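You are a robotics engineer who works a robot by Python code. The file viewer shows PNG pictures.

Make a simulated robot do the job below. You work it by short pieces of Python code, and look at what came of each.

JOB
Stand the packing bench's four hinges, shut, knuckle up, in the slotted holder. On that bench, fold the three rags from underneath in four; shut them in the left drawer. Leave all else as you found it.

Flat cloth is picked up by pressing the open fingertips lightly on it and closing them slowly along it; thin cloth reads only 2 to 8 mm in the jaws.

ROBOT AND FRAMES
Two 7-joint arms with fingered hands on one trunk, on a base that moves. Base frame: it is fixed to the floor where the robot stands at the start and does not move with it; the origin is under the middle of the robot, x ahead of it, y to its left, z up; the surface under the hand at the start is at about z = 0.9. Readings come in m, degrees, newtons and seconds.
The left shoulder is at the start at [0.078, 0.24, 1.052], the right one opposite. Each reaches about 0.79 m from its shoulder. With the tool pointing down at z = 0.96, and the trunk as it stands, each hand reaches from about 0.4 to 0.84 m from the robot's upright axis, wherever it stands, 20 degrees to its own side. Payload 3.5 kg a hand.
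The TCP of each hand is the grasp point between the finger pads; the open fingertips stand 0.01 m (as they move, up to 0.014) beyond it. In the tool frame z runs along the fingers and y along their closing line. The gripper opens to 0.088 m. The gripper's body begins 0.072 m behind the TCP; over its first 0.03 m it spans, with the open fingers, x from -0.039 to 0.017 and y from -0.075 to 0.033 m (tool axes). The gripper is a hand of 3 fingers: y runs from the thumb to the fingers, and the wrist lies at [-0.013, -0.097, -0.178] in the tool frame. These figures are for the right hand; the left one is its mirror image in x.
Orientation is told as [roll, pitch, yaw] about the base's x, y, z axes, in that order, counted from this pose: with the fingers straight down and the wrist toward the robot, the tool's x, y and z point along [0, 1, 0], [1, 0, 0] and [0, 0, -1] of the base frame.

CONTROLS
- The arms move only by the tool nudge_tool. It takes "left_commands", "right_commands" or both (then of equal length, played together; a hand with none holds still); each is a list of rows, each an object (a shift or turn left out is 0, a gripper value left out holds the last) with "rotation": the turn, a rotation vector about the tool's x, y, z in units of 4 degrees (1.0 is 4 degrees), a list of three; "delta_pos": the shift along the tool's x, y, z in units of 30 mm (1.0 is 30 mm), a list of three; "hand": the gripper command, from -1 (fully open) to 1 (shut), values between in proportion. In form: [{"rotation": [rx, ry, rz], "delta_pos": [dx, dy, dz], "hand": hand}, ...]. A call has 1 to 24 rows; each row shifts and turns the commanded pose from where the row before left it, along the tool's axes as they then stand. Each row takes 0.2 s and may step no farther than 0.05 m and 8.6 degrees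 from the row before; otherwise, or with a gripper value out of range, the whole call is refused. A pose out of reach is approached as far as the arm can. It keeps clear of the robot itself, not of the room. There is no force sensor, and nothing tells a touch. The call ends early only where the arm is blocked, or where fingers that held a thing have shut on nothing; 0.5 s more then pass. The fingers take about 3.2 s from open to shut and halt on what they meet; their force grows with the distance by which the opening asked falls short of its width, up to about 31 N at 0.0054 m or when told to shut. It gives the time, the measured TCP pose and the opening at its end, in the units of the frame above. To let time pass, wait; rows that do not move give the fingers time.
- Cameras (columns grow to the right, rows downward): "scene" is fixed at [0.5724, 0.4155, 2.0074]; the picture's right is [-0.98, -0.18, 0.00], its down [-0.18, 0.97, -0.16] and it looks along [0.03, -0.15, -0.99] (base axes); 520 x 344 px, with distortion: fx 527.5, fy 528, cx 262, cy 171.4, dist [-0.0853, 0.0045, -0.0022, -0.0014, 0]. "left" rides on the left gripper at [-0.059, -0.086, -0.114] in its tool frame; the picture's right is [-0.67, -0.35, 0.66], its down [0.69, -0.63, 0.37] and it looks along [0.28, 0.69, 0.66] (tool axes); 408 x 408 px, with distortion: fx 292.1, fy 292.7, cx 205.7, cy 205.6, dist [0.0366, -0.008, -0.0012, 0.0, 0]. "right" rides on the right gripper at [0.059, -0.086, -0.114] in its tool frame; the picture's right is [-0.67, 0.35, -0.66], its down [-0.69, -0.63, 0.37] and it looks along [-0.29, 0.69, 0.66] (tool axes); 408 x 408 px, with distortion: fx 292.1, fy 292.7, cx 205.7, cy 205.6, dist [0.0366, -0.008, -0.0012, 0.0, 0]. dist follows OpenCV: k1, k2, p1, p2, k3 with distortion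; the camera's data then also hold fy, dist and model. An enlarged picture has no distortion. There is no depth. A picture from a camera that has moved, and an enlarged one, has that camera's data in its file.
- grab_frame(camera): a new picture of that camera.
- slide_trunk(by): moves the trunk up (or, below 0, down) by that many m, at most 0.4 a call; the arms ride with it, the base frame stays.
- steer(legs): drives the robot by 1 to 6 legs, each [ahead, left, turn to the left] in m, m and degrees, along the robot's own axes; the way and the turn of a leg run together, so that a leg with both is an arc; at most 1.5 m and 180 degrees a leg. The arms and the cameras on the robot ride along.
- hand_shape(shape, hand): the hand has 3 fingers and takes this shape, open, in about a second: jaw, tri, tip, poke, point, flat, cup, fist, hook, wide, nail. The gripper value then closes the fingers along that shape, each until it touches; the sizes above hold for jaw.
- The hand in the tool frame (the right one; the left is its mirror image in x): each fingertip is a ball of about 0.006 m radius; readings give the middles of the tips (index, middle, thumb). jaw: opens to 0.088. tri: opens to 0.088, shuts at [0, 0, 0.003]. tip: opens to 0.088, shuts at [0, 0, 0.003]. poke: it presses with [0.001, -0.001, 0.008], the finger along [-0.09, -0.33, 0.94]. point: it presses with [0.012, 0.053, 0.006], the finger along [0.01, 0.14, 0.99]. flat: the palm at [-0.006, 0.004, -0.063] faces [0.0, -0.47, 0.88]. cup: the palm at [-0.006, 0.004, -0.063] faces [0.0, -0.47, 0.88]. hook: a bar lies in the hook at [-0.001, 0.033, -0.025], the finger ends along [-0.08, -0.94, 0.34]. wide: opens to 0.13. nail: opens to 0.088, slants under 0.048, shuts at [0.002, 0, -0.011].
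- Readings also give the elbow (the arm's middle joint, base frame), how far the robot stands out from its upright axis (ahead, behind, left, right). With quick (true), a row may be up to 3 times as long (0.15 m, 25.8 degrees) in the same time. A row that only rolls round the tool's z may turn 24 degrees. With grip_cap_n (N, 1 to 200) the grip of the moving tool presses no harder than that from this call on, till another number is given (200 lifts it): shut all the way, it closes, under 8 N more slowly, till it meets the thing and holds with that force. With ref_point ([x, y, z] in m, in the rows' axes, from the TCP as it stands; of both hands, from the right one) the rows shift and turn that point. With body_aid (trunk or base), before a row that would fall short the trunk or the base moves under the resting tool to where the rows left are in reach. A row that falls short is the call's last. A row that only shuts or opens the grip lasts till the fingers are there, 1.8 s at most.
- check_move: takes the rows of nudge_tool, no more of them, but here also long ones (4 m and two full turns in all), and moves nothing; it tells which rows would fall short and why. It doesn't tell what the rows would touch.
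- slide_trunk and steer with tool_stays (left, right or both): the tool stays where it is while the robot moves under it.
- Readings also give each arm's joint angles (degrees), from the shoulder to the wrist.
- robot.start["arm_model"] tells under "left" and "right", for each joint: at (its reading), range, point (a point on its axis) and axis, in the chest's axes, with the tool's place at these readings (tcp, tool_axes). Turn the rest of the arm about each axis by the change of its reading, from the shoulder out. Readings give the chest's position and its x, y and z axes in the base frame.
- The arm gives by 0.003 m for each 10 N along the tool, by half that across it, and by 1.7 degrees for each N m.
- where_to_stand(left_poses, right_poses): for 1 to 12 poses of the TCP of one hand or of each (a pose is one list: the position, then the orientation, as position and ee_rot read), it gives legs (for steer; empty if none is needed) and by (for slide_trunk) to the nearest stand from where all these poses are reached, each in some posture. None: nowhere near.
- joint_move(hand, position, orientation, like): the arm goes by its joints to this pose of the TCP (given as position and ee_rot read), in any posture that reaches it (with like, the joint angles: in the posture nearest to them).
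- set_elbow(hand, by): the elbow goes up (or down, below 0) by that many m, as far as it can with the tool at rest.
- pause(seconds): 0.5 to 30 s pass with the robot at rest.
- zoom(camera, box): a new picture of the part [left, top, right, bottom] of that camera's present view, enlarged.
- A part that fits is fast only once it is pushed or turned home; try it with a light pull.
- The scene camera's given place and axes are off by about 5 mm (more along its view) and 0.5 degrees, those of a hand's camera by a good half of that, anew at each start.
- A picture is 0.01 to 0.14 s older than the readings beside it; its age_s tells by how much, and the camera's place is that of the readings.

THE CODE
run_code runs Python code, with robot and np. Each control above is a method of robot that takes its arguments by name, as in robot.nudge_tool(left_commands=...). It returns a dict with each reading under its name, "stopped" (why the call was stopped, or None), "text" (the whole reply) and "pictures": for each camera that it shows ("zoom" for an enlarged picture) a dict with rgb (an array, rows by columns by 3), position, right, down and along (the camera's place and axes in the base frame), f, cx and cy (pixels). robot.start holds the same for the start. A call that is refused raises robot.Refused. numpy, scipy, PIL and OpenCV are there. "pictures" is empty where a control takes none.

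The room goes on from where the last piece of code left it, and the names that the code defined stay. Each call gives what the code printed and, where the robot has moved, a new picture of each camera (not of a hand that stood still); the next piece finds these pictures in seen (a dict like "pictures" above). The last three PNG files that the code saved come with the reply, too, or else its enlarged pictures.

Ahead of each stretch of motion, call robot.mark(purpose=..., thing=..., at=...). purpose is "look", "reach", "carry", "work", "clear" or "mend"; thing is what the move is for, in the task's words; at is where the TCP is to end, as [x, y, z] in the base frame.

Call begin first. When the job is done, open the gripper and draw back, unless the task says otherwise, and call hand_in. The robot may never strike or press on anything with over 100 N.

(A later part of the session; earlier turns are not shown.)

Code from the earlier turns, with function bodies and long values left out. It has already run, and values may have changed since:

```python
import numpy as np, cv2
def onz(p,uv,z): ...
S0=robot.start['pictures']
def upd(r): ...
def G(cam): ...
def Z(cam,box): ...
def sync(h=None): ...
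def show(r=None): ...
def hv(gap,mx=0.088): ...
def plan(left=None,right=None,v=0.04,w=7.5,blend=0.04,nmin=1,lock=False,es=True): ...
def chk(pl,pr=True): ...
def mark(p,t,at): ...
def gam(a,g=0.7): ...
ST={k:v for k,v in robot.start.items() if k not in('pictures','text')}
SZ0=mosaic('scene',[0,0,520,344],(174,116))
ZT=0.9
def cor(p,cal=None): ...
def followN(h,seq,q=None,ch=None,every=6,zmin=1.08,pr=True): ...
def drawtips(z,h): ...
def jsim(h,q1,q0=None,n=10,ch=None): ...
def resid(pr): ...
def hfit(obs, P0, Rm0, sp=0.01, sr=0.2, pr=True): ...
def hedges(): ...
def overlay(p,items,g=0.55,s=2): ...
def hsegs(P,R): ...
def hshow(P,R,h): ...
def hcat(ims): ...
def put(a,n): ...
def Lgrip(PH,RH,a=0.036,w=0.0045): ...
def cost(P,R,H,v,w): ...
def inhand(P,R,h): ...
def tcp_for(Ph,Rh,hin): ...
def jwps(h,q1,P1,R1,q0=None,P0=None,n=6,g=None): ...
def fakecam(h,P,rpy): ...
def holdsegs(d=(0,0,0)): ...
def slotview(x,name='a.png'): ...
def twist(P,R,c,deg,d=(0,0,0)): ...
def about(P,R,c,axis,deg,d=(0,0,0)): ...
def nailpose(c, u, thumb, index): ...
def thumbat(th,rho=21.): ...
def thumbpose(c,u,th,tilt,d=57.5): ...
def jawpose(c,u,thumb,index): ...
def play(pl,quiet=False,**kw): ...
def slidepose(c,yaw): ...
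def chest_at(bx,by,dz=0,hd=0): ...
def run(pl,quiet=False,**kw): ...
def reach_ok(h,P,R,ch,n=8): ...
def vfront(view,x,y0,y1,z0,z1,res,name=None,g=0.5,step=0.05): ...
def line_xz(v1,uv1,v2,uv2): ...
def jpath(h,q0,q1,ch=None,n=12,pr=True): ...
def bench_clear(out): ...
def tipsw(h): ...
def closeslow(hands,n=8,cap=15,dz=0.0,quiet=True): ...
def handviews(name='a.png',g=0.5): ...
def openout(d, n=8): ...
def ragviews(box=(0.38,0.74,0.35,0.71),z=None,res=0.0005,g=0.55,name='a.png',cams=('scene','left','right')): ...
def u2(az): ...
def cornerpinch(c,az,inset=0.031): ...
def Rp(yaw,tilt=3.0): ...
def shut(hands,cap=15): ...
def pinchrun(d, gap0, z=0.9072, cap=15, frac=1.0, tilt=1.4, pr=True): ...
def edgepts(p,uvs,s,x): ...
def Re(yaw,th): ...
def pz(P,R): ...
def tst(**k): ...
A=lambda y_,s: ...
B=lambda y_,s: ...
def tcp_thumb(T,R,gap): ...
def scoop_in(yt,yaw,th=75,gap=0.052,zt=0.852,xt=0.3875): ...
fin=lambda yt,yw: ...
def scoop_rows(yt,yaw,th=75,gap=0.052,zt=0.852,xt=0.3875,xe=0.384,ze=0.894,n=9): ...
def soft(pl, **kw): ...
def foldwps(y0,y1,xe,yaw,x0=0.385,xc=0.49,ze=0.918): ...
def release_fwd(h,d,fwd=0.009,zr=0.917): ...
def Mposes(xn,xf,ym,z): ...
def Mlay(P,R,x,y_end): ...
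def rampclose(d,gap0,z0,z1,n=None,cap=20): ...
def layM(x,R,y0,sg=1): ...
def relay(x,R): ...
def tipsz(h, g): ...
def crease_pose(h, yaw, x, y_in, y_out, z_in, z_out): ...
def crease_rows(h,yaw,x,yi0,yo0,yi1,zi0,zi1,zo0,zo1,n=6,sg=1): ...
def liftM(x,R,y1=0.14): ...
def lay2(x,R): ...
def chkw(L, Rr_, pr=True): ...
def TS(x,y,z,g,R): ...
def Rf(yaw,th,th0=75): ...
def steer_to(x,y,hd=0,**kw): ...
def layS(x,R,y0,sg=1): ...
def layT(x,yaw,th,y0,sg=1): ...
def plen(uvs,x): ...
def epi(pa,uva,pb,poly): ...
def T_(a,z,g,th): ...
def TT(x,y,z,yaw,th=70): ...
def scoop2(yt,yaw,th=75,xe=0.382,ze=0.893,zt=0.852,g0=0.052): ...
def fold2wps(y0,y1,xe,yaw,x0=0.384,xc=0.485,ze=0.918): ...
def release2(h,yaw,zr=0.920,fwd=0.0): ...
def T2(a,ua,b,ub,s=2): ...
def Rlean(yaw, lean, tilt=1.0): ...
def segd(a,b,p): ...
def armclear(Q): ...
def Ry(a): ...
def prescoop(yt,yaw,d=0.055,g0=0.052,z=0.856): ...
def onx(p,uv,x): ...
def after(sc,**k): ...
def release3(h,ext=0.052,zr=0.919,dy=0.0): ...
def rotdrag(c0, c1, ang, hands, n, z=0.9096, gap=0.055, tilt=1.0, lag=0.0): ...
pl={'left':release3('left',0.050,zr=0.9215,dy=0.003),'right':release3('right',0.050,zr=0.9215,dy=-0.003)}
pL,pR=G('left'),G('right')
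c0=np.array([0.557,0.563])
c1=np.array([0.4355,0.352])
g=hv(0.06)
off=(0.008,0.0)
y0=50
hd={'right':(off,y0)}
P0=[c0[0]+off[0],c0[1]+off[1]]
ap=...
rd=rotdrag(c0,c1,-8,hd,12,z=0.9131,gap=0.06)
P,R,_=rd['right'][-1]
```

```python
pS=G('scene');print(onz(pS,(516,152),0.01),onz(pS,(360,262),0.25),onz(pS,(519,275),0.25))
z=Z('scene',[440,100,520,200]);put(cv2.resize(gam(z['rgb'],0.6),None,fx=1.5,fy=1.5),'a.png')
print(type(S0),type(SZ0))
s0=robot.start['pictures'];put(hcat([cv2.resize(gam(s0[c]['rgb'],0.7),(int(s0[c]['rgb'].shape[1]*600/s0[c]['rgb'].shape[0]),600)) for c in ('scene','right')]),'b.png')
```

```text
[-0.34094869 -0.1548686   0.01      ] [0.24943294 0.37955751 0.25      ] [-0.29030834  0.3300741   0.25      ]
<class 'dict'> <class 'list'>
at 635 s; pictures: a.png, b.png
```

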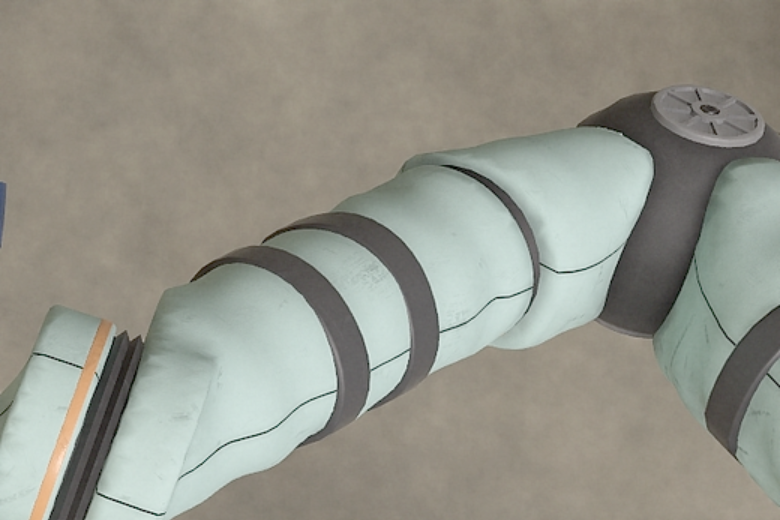

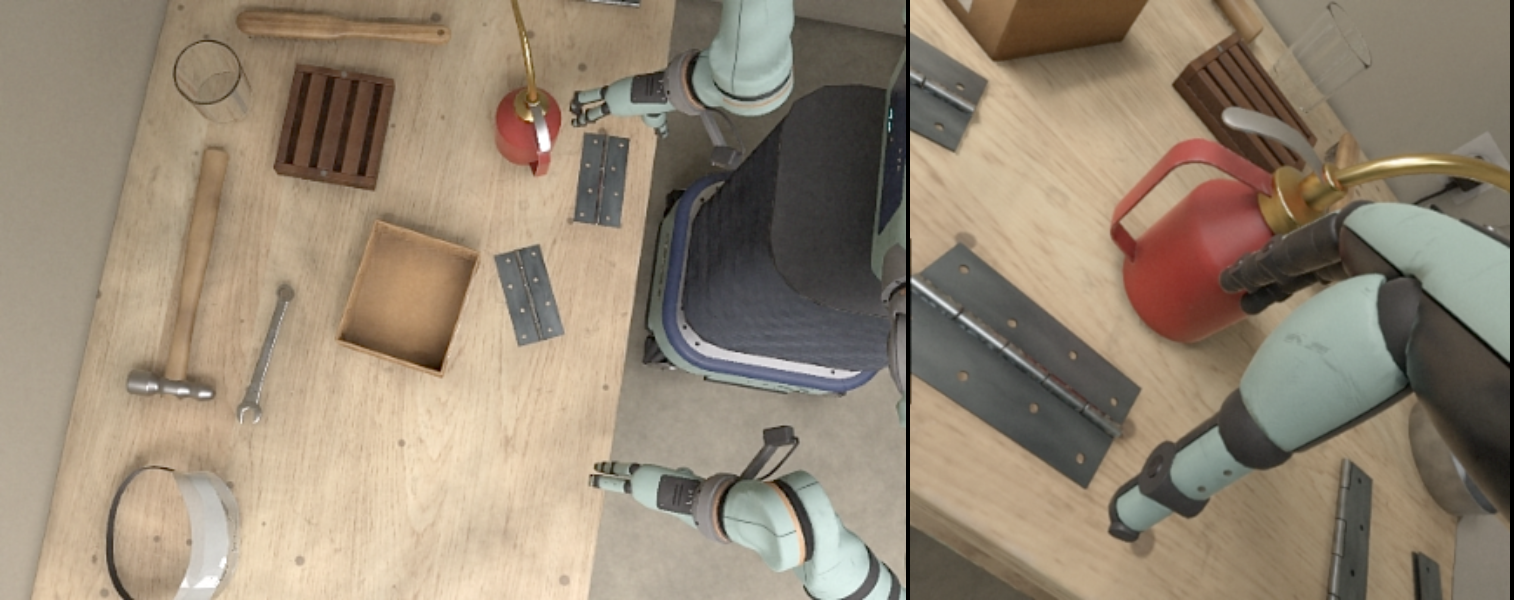

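```python
mark('reach','white rag',[0.31,-0.02,0.954])
steer_to(-0.11,0.20)
b=ST['robot x, y, heading'];yb=b[1];g=hv(0.045)
pl=tst(left=[([0.32,yb+0.25,0.93],Rp(-25,8),g),([0.305,yb+0.26,0.80],Rp(-32,8),g),([0.29,yb+0.20,0.62],Rp(-40,8),g)],
       right=[([0.305,yb-0.25,0.90],Rp(38,5),g),([0.305,yb-0.26,0.80],Rp(36,8),g),([0.29,yb-0.22,0.62],Rp(40,8),g)],v=0.045,w=7,blend=0.04)
```

```text
t 638.1 stopped: None base [-0.1068, 0.1978, -0.4] trunk [-0.301, 0.154]
  left [0.3744, 0.3786, 1.0311] [0.3, -7.9, -20.1] gap 0.0437 jaw q [71.3, 74.8, -72.1, 124.9, 63.7, -61.6, 79.0] elb [0.121, 0.676, 1.246] | off mm [0. 0. 0.] deg 0.0
  right [0.3118, -0.0353, 0.9533] [0.1, -0.8, 42.0] gap 0.0598 jaw q [16.4, 45.3, -9.1, 122.0, 85.1, -93.9, 23.3] elb [0.019, -0.25, 1.021] | off mm [0. 0. 0.] deg 0.0
12 every row is in reach
at 638 s; pictures: scene, right, left
```

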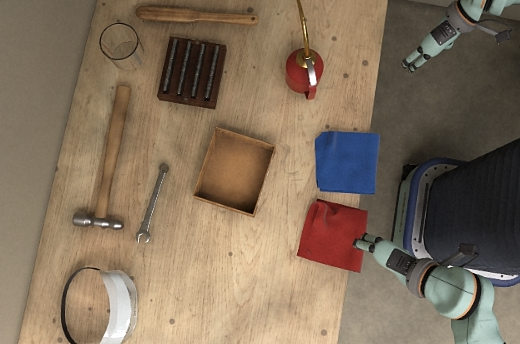

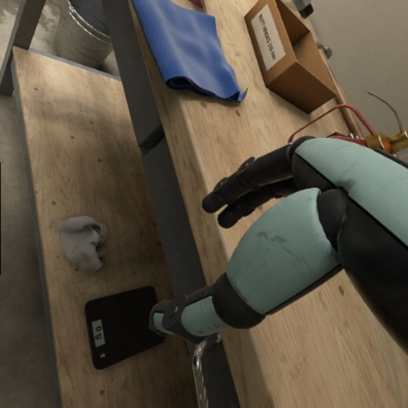

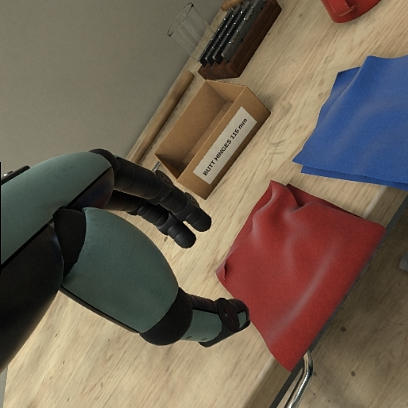

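```python
mark('reach','white rag',[0.29,yb-0.22,0.62])
run(pl)
WL=Z('left',[150,0,408,258]);WR=Z('right',[0,0,258,258])
pL,pR=G('left'),G('right')
put(hcat([cv2.resize(gam(p['rgb'],0.6),None,fx=2,fy=2) for p in (pL,pR)]),'b.png')
```

```text
t 641.7 stopped: None base [-0.1067, 0.1979, -0.3] trunk [-0.301, 0.154]
  left [0.2907, 0.3995, 0.6198] [0.0, -8.1, -40.0] gap 0.0437 jaw q [24.6, 39.4, -69.3, 66.9, -4.1, -1.5, 53.6] elb [0.047, 0.597, 0.997] | off mm [ 0.7  1.7 -0.2] deg 0.1
  right [0.2904, -0.0218, 0.6203] [-0.1, -7.9, 39.8] gap 0.0446 jaw q [5.2, 18.5, -15.3, 65.6, 75.5, -36.5, -55.7] elb [-0.038, -0.132, 0.937] | off mm [0.4 0.4 0.3] deg 0.3
at 642 s; pictures: scene, right, left, b.png
```

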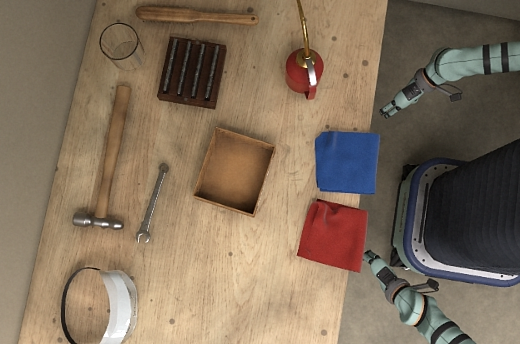

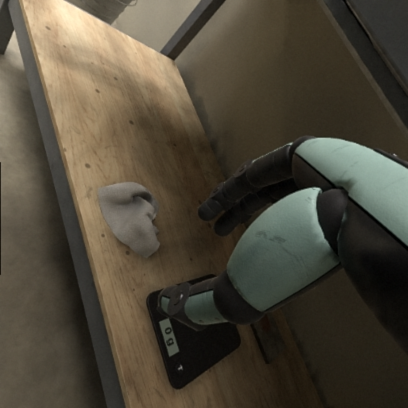

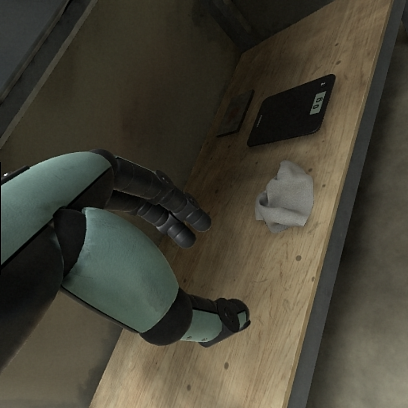

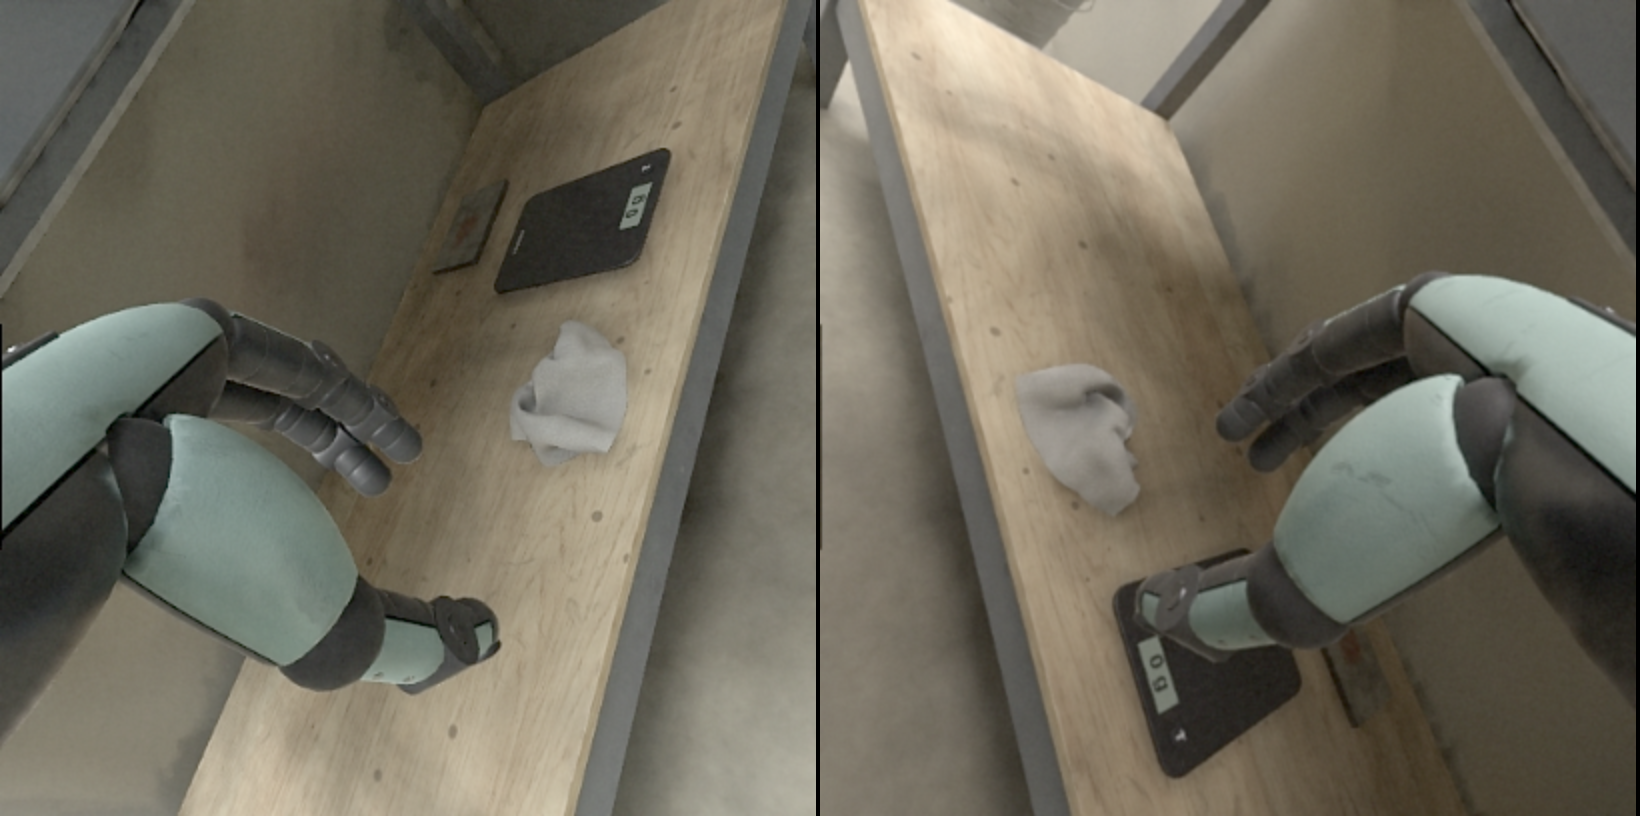

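```python
W1L=Z('left',[243,152,323,240]);W1R=Z('right',[88,175,176,263])
def st(p,g=1.0):
    a=p['rgb'].astype(np.float32);lo,hi=np.percentile(a,1),np.percentile(a,99.7);return (np.clip((a-lo)/(hi-lo),0,1)**g*255).astype(np.uint8)
put(hcat([cv2.resize(st(p),None,fx=2,fy=2) for p in (W1L,W1R)]),'a.png')
```

```text
at 642 s; pictures: a.png
```

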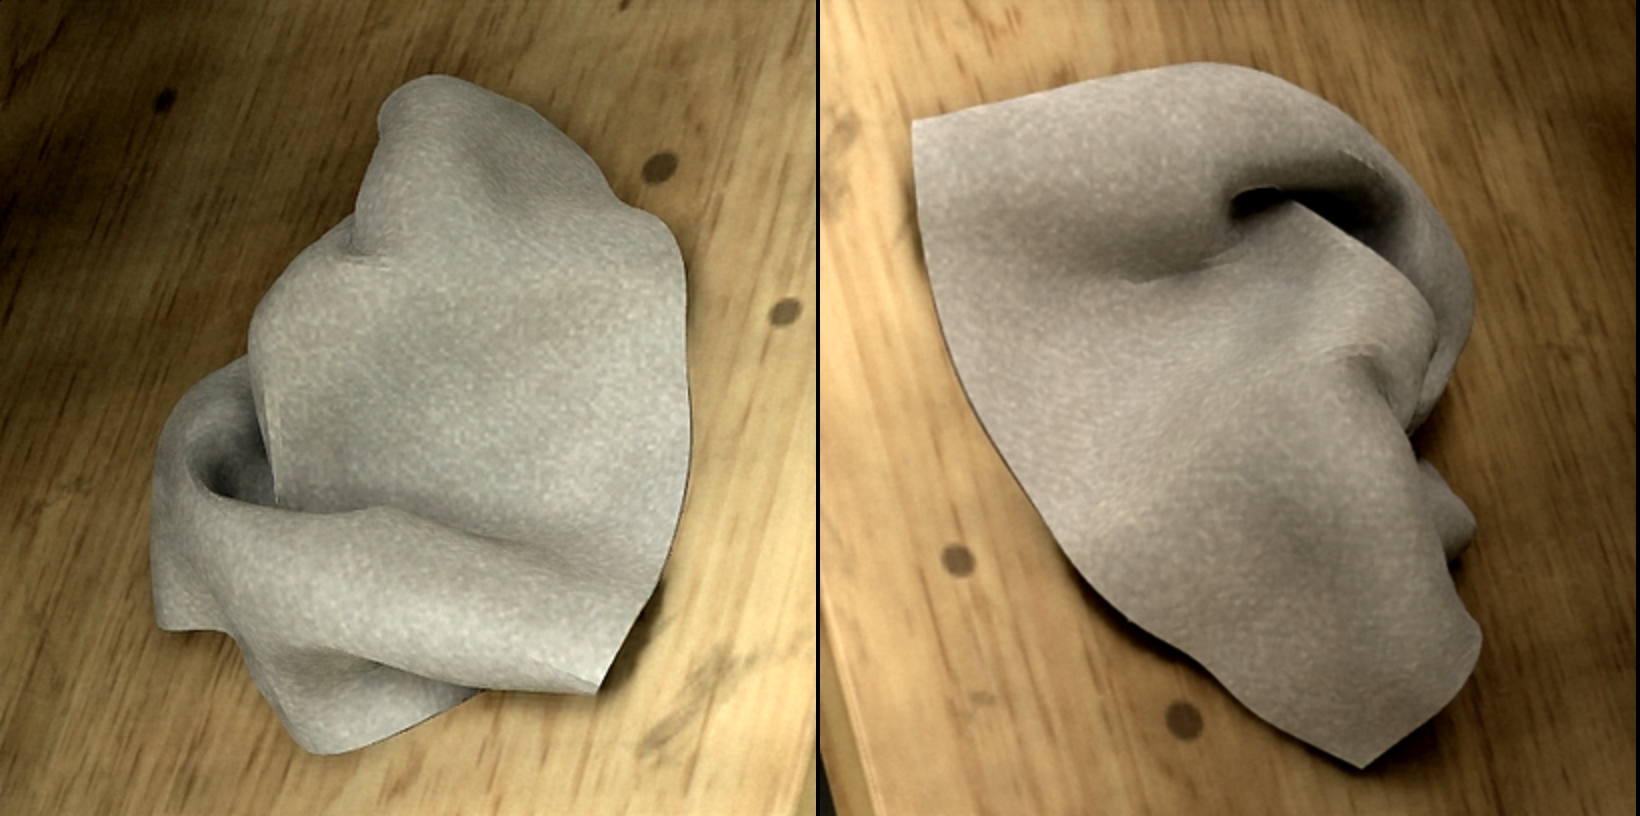

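```python
print('P1',T2(W1L,(598,692),W1R,(913-820,120),2))
print('P2 on shelf',onz(W1R,((1362-820)/2,768/2),0.25))
mark('reach','white rag',[0.29,yb-0.22,0.33])
upd(robot.slide_trunk(by=-0.29));sync();show()
pL,pR=G('left'),G('right')
put(hcat([cv2.resize(gam(p['rgb'],0.6),None,fx=2,fy=2) for p in (pL,pR)]),'b.png')
```

```text
P1 (array([0.4966, 0.2268, 0.2561]), 0.5)
P2 on shelf [0.57103319 0.07402039 0.25      ]
t 645.9 stopped: None base [-0.1067, 0.1979, -0.4] trunk [-0.011, 0.444]
  left [0.2909, 0.3995, 0.3315] [-0.2, -8.1, -40.0] gap 0.0437 jaw q [16.4, 50.7, -41.9, 102.3, 8.4, -17.6, 32.3] elb [0.041, 0.652, 0.665] | off mm [0. 0. 0.] deg 0.0
  right [0.2905, -0.0223, 0.3315] [-0.3, -8.0, 40.2] gap 0.0446 jaw q [6.2, 37.8, -21.9, 101.4, 50.9, -25.3, -21.5] elb [-0.019, -0.219, 0.641] | off mm [0. 0. 0.] deg 0.0
at 646 s; pictures: scene, right, left, b.png
```

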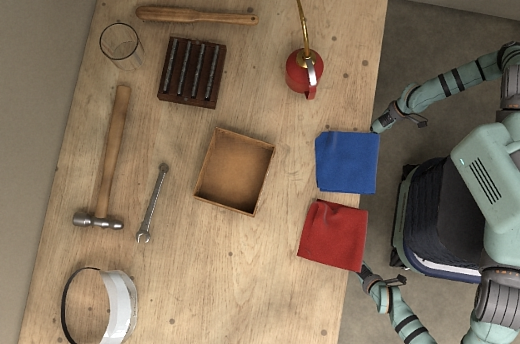

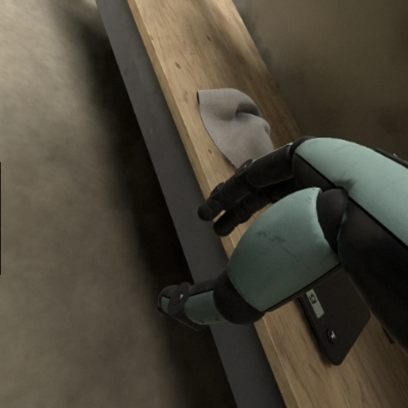

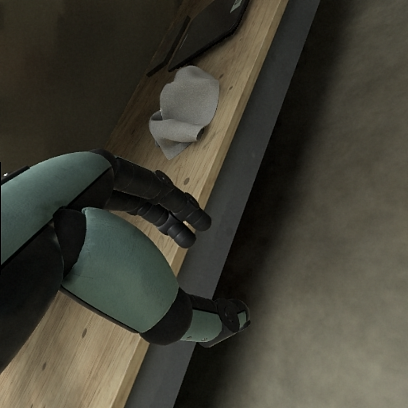

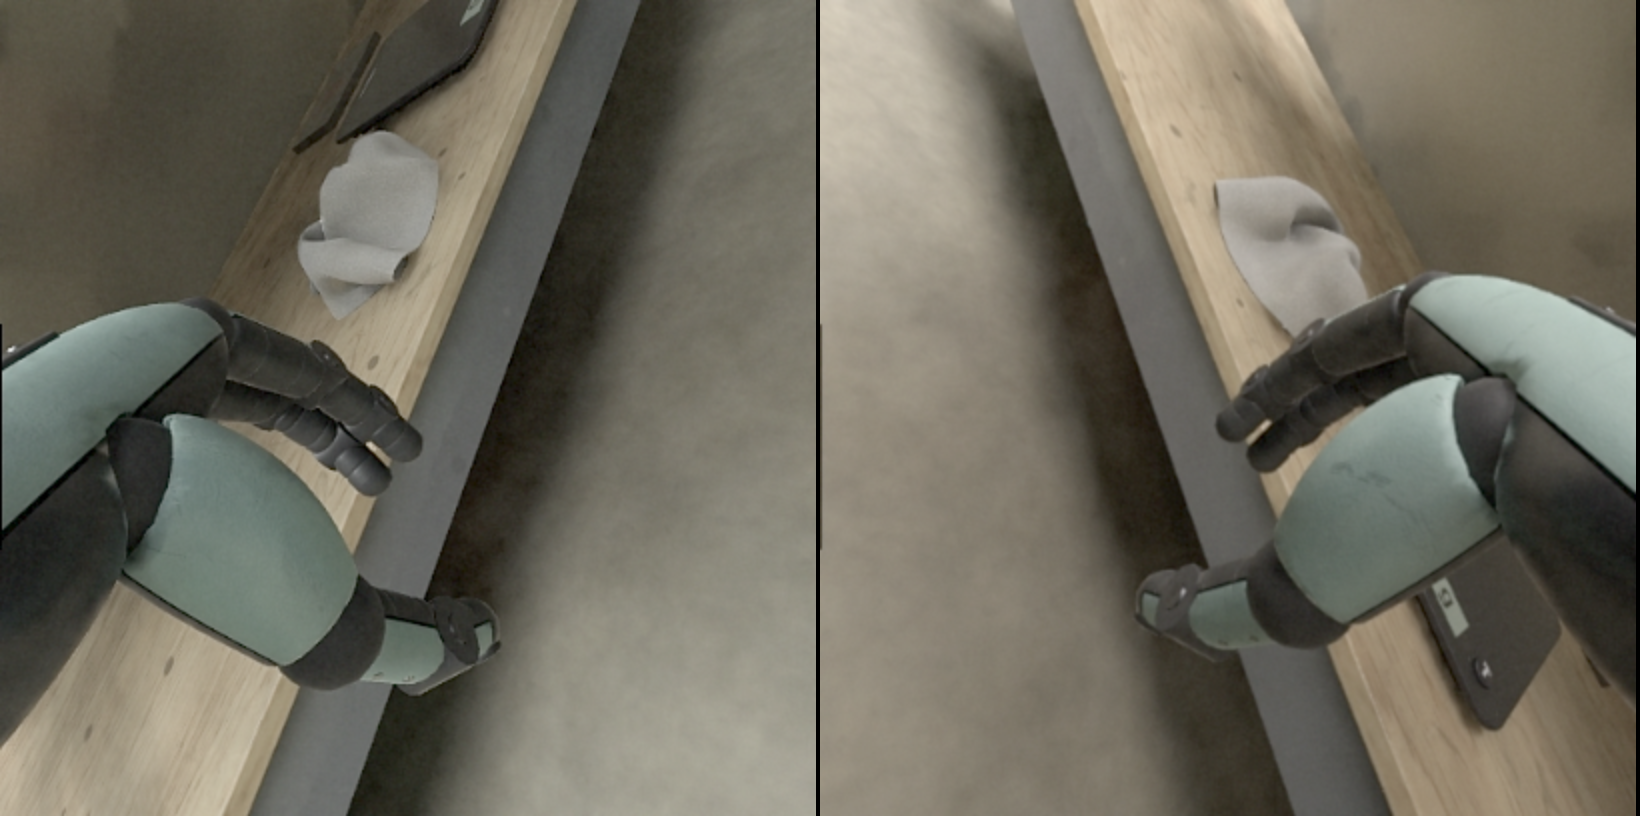

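```python
W2L=Z('left',[135,58,235,165]);W2R=Z('right',[185,80,280,175])
put(hcat([cv2.resize(st(p),None,fx=2,fy=2) for p in (W2L,W2R)]),'a.png')
W3L=Z('left',[150,112,212,165])
put(cv2.resize(st(W3L,0.8),None,fx=2.2,fy=2.2),'b.png')
```

```text
at 646 s; pictures: a.png, b.png
```

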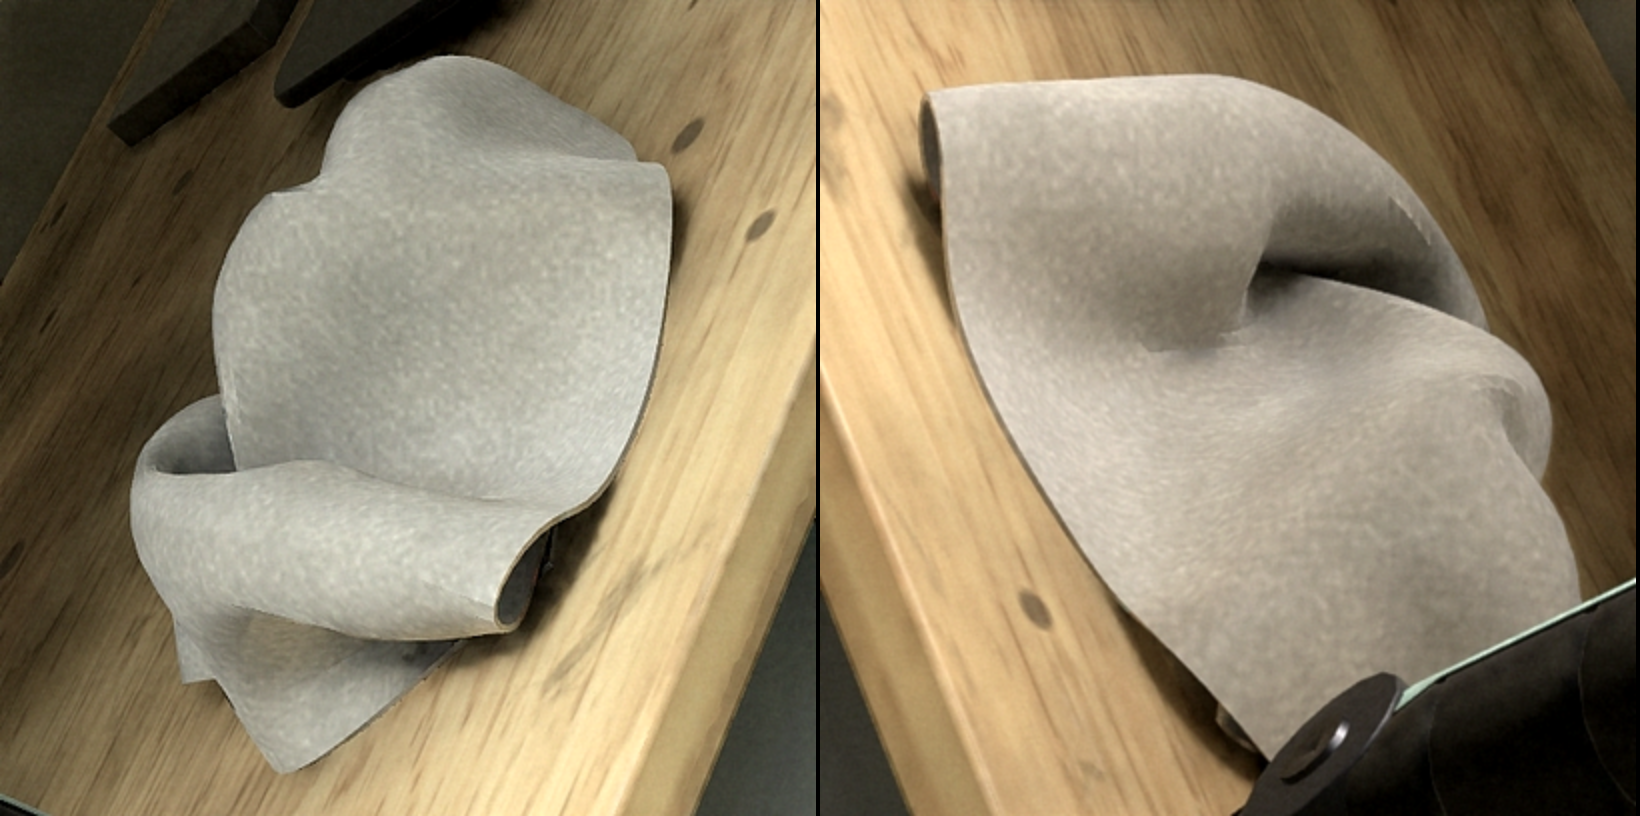

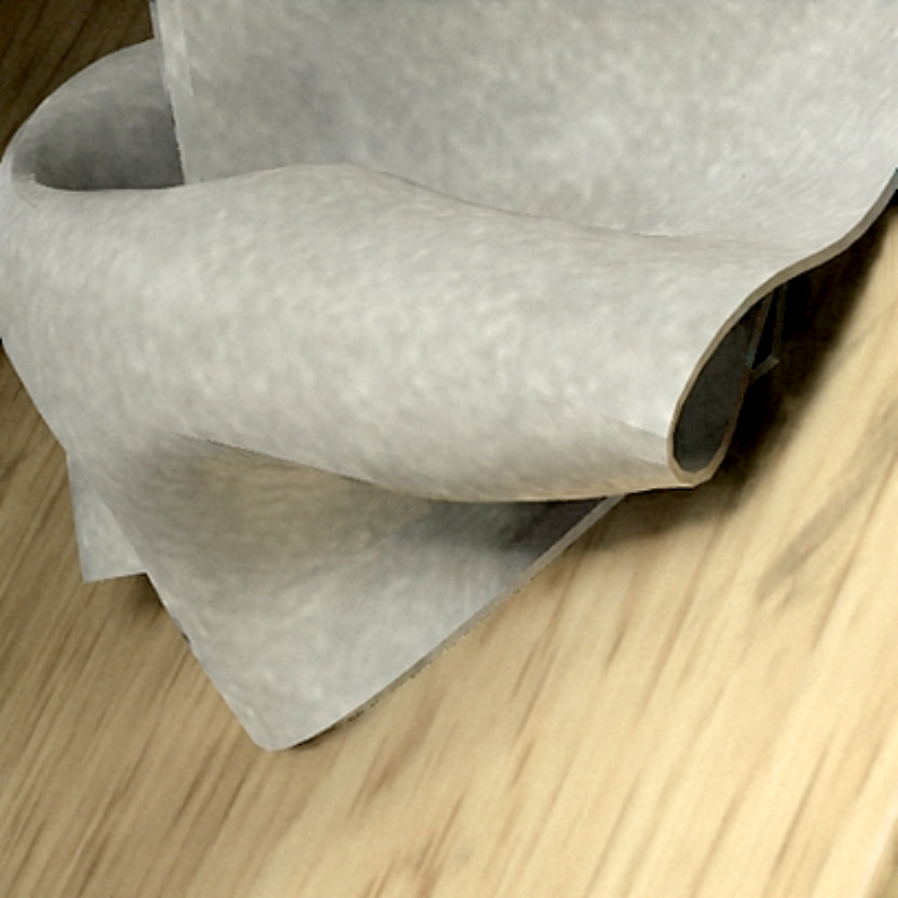

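```python
g=hv(0.045)
pl=tst(right=[([0.435,0.06,0.33],Rlean(78,6,2),g)],left=[([0.31,0.36,0.35],Rp(-45,12),g)],v=0.04,w=7)
mark('reach','white rag',[0.552,0.06,0.33])
run(pl,quiet=True)
steer_to(0.01,0.198)
pL,pR=G('left'),G('right')
put(hcat([cv2.resize(gam(p['rgb'],0.6),None,fx=2,fy=2) for p in (pL,pR)]),'b.png')
```

```text
7 every row is in reach
t 649.4 stopped: None base [0.0102, 0.1967, 0.6] trunk [-0.011, 0.444]
  left [0.425, 0.3635, 0.3477] [0.3, -11.9, -44.4] gap 0.0437 jaw q [21.2, 49.5, -45.3, 103.4, 8.8, -17.6, 30.5] elb [0.175, 0.646, 0.658] | off mm [0. 0. 0.] deg 0.0
  right [0.5526, 0.0651, 0.3279] [-5.7, -2.1, 78.3] gap 0.0446 jaw q [49.0, 38.6, -46.4, 73.5, 88.6, -41.7, -54.0] elb [0.315, -0.178, 0.643] | off mm [0. 0. 0.] deg 0.0
at 649 s; pictures: scene, right, left, b.png
```

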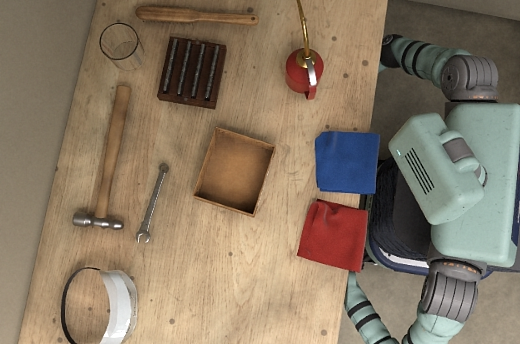

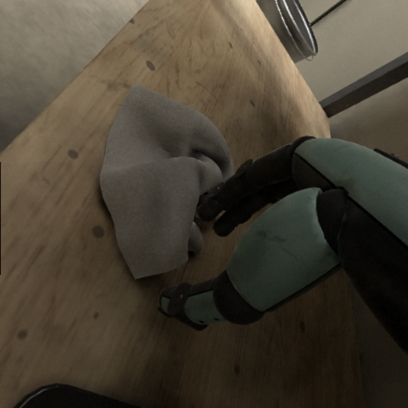

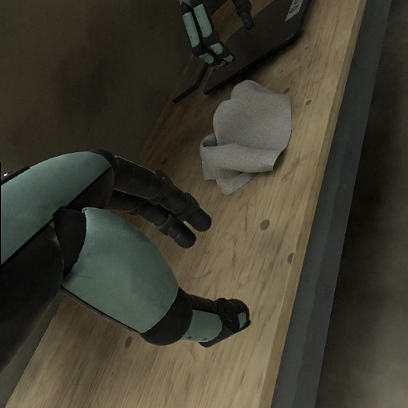

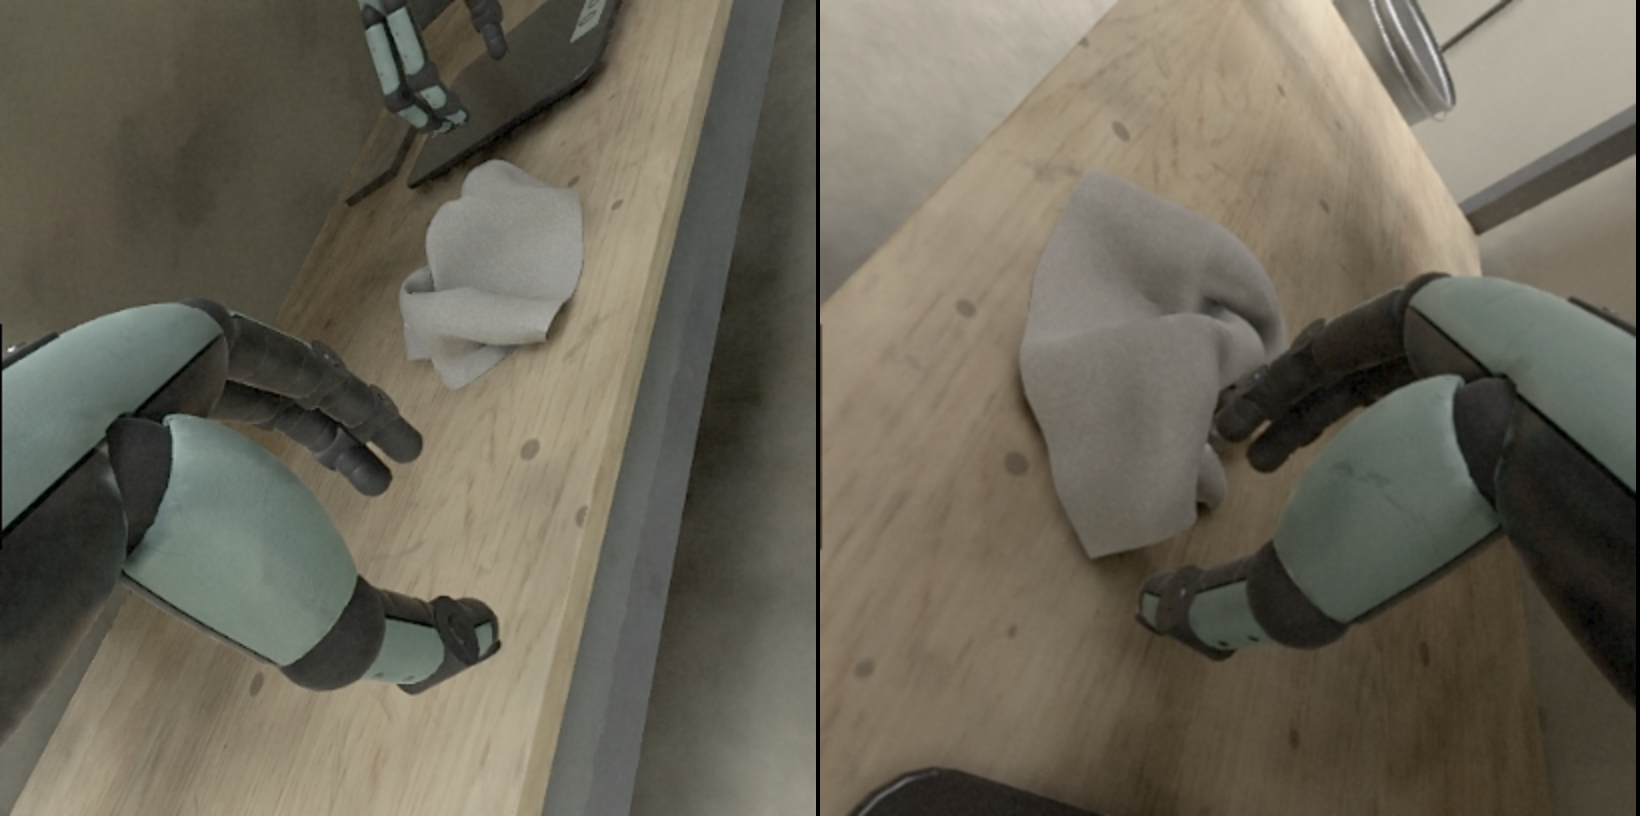

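```python
W4R=Z('right',[90,160,225,295]);W4L=Z('left',[215,70,300,150])
put(hcat([cv2.resize(st(p),None,fx=2,fy=2) for p in (W4L,W4R)]),'a.png')
print(T2(W1R,(1362-820,768),pR,(1091-820,558),2))
```

```text
(array([0.5643, 0.0699, 0.2522]), 0.5)
at 649 s; pictures: a.png
```

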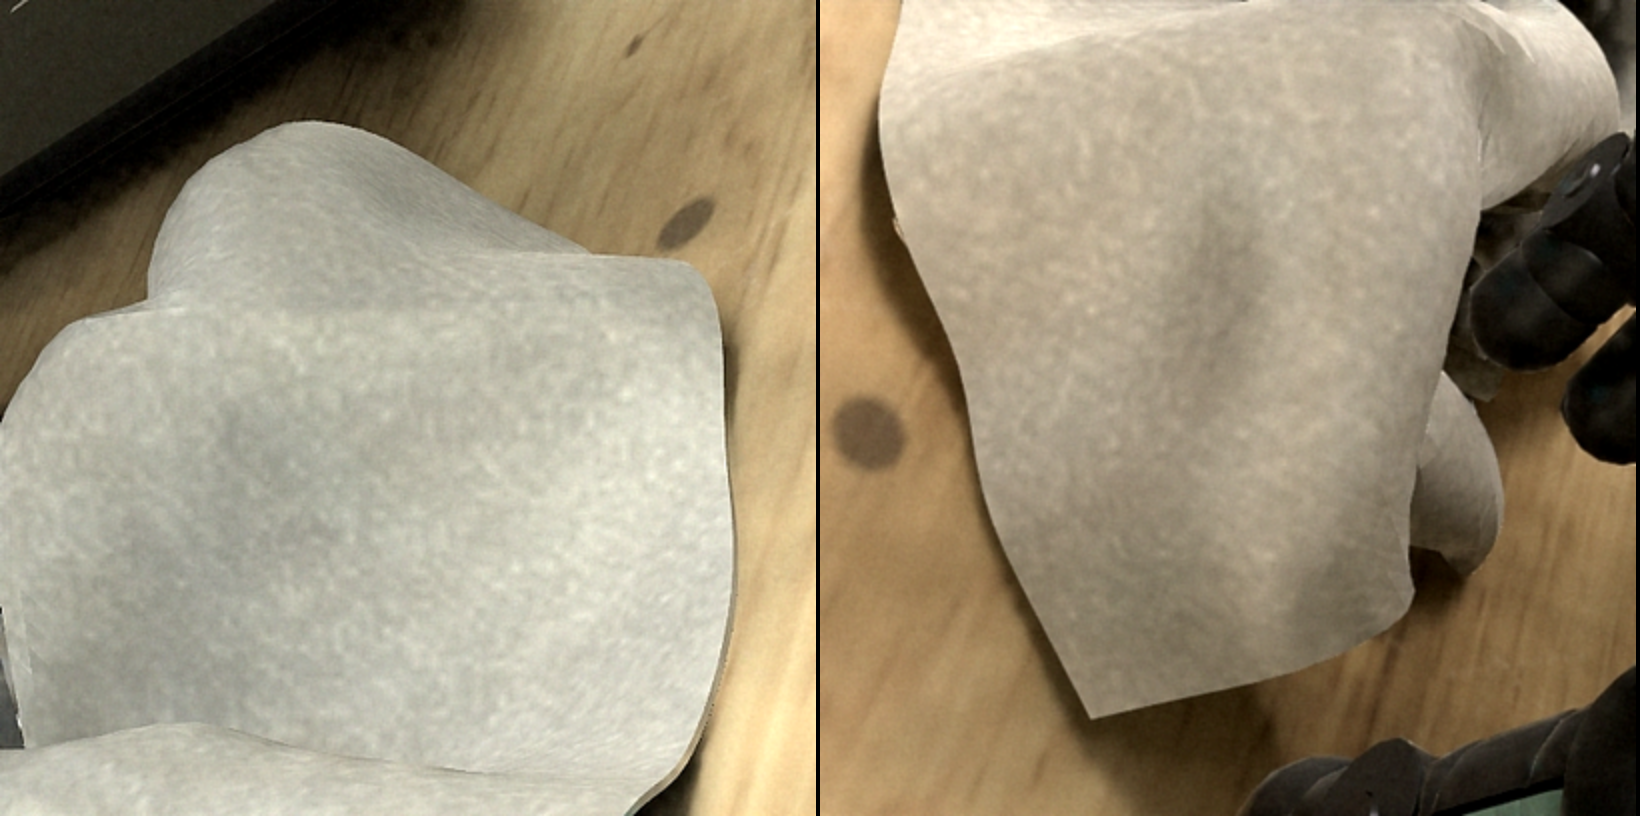

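```python
print('roll',T2(W1R,(1482-820,645),W4R,(1413-820,592),2))
print('lobe',T2(W1R,(1476-820,525),W4R,(1504-820,505),2), onz(W4R,((1470-820)/2,573/2),0.25))
print('tip',T2(W1R,(1362-820,768),W4R,(1091-820,718),2))
print('edge1',[onz(W4R,((u-820)/2,v/2),z) for u,v,z in [(990,515,0.254),(958,360,0.256),(895,225,0.252)]])
print('edge1 tri',T2(W1R,(1200-820,662),W4R,(960-820,365),2),T2(W1R,(1065-820,550),W4R,(880-820,115),2))
print('crest',T2(W4L,(310,122),W4R,(1290-820,640),2))
```

```text
roll (array([0.5729, 0.0819, 0.2926]), 1.2)
lobe (array([0.6004, 0.1159, 0.2729]), 0.5) [0.61823593 0.12585278 0.25      ]
tip (array([0.5641, 0.0697, 0.2524]), 0.4)
edge1 [array([0.54223944, 0.08875405, 0.254     ]), array([0.52978933, 0.10218713, 0.256     ]), array([0.51691268, 0.11510232, 0.252     ])]
edge1 tri (array([0.531 , 0.0989, 0.2525]), 0.5) (array([0.5115, 0.1292, 0.2439]), 0.8)
crest (array([0.5707, 0.0779, 0.2789]), 0.7)
at 649 s; pictures: none, as the robot has not moved
```

```python
def match(a,pa,b,polyb,s=2,n=60):
    polyb=np.array(polyb,float);d=np.r_[0,np.cumsum(np.linalg.norm(np.diff(polyb,axis=0),axis=1))];t=np.linspace(0,d[-1],n)
    Q=np.c_[np.interp(t,d,polyb[:,0]),np.interp(t,d,polyb[:,1])]
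    res=[T2(a,pa,b,tuple(q),s) for q in Q];e=[r[1] for r in res];i=int(np.argmin(e));return res[i][0],e[i],Q[i].round(),np.round(e[::10],1)
e2a=[(1362-820,768),(1430-820,717),(1470-820,678),(1482-820,640)]
for p in [(1150,707),(1200,697),(1290,670),(1380,630),(1410,600)]:
    print(p,match(W4R,(p[0]-820,p[1]),W1R,e2a))
print(cor(W4R)['position'],cor(W1R)['position'],cor(W4L)['position'])
put(hcat([cv2.resize(st(p,0.8),None,fx=2,fy=2) for p in (W1R,W2R)]),'a.png')
```

```text
(1150, 707) (array([0.5667, 0.0712, 0.2603]), 0.0, array([571., 746.]), array([ 3.7,  0.6,  2.4,  5.4,  8.5, 11.5]))
(1200, 697) (array([0.569 , 0.0725, 0.2661]), 0.0, array([593., 729.]), array([6.7, 3.5, 0.3, 2.8, 6. , 9.1]))
(1290, 670) (array([0.5723, 0.0754, 0.277 ]), 0.1, array([630., 697.]), array([12. ,  8.8,  5.6,  2.3,  0.9,  4.1]))
(1380, 630) (array([0.5791, 0.083 , 0.2824]), 0.1, array([658., 652.]), array([16.5, 13.5, 10.4,  7.3,  4.2,  1.3]))
(1410, 600) (array([0.5767, 0.0841, 0.2884]), 0.7, array([662., 640.]), array([17.6, 14.8, 11.8,  8.8,  5.8,  3. ]))
[ 0.4665582  -0.01135812  0.43057696] [ 0.17379615 -0.04339263  0.71936241] [0.30507044 0.39373498 0.43874544]
at 649 s; pictures: a.png
```

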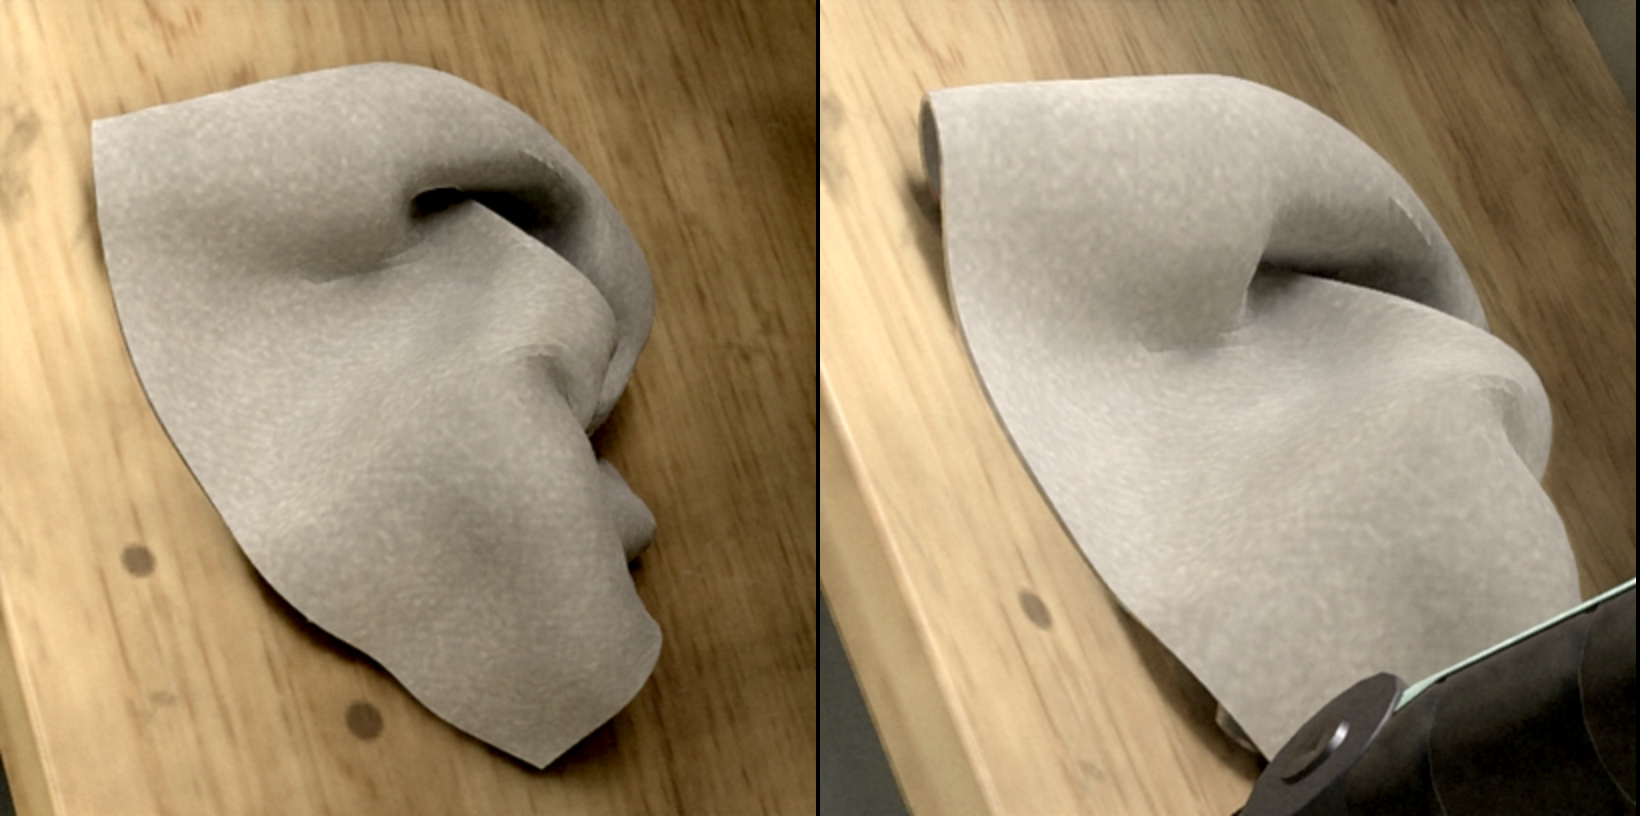

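```python
g=hv(0.042);Rr=Rp(22,2)
pl=tst(right=[([0.570,0.083,0.315],Rp(30,2),g),([0.573,0.087,0.297],Rr,g),([0.573,0.087,0.267],Rr,g)],v=0.025,w=8,blend=0.012)
followN('right',[(s[0],s[1]) for s in pl['right']],every=3)
```

```text
10 every row is in reach
    2 [ 52.  40. -56.  75.  65. -27. -18.] err 0.0 elb [ 0.33 -0.18  0.65] wr [ 0.51 -0.02  0.5 ]
    5 [ 45.  33. -46.  77.  32. -34.  24.] err 0.0 elb [ 0.29 -0.16  0.62] wr [0.49 0.01 0.49]
    8 [ 45.  24. -45.  65.  10. -32.  48.] err 0.0 elb [ 0.29 -0.11  0.6 ] wr [0.48 0.04 0.45]
    9 [ 47.  24. -48.  61.   8. -30.  53.] err 0.0 elb [ 0.3  -0.11  0.61] wr [0.48 0.04 0.44]
at 649 s; pictures: scene
```

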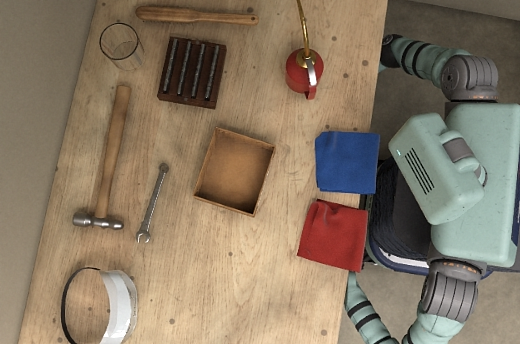

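```python
mark('reach','white rag',[0.573,0.087,0.267])
run(pl)
zr=Z('right',[90,130,330,370]);zl=Z('left',[205,40,315,150])
put(hcat([cv2.resize(st(p,0.7),None,fx=2,fy=2) for p in (zl,zr)]),'a.png')
```

```text
t 651.8 stopped: None base [0.01, 0.1967, 0.6] trunk [-0.011, 0.444]
  left [0.4246, 0.3637, 0.3481] [0.3, -12.0, -44.4] gap 0.0437 jaw q [21.3, 49.5, -45.3, 103.4, 8.8, -17.6, 30.5] elb [0.175, 0.646, 0.658] | off mm [-0.4  0.2  0.4] deg 0.1
  right [0.5723, 0.0874, 0.2675] [-0.1, -1.9, 22.2] gap 0.0428 jaw q [38.4, 11.4, -20.5, 62.1, 15.5, -32.0, 15.3] elb [0.251, -0.067, 0.584] | off mm [-0.7  0.4  0.5] deg 0.2
at 652 s; pictures: scene, right, a.png
```

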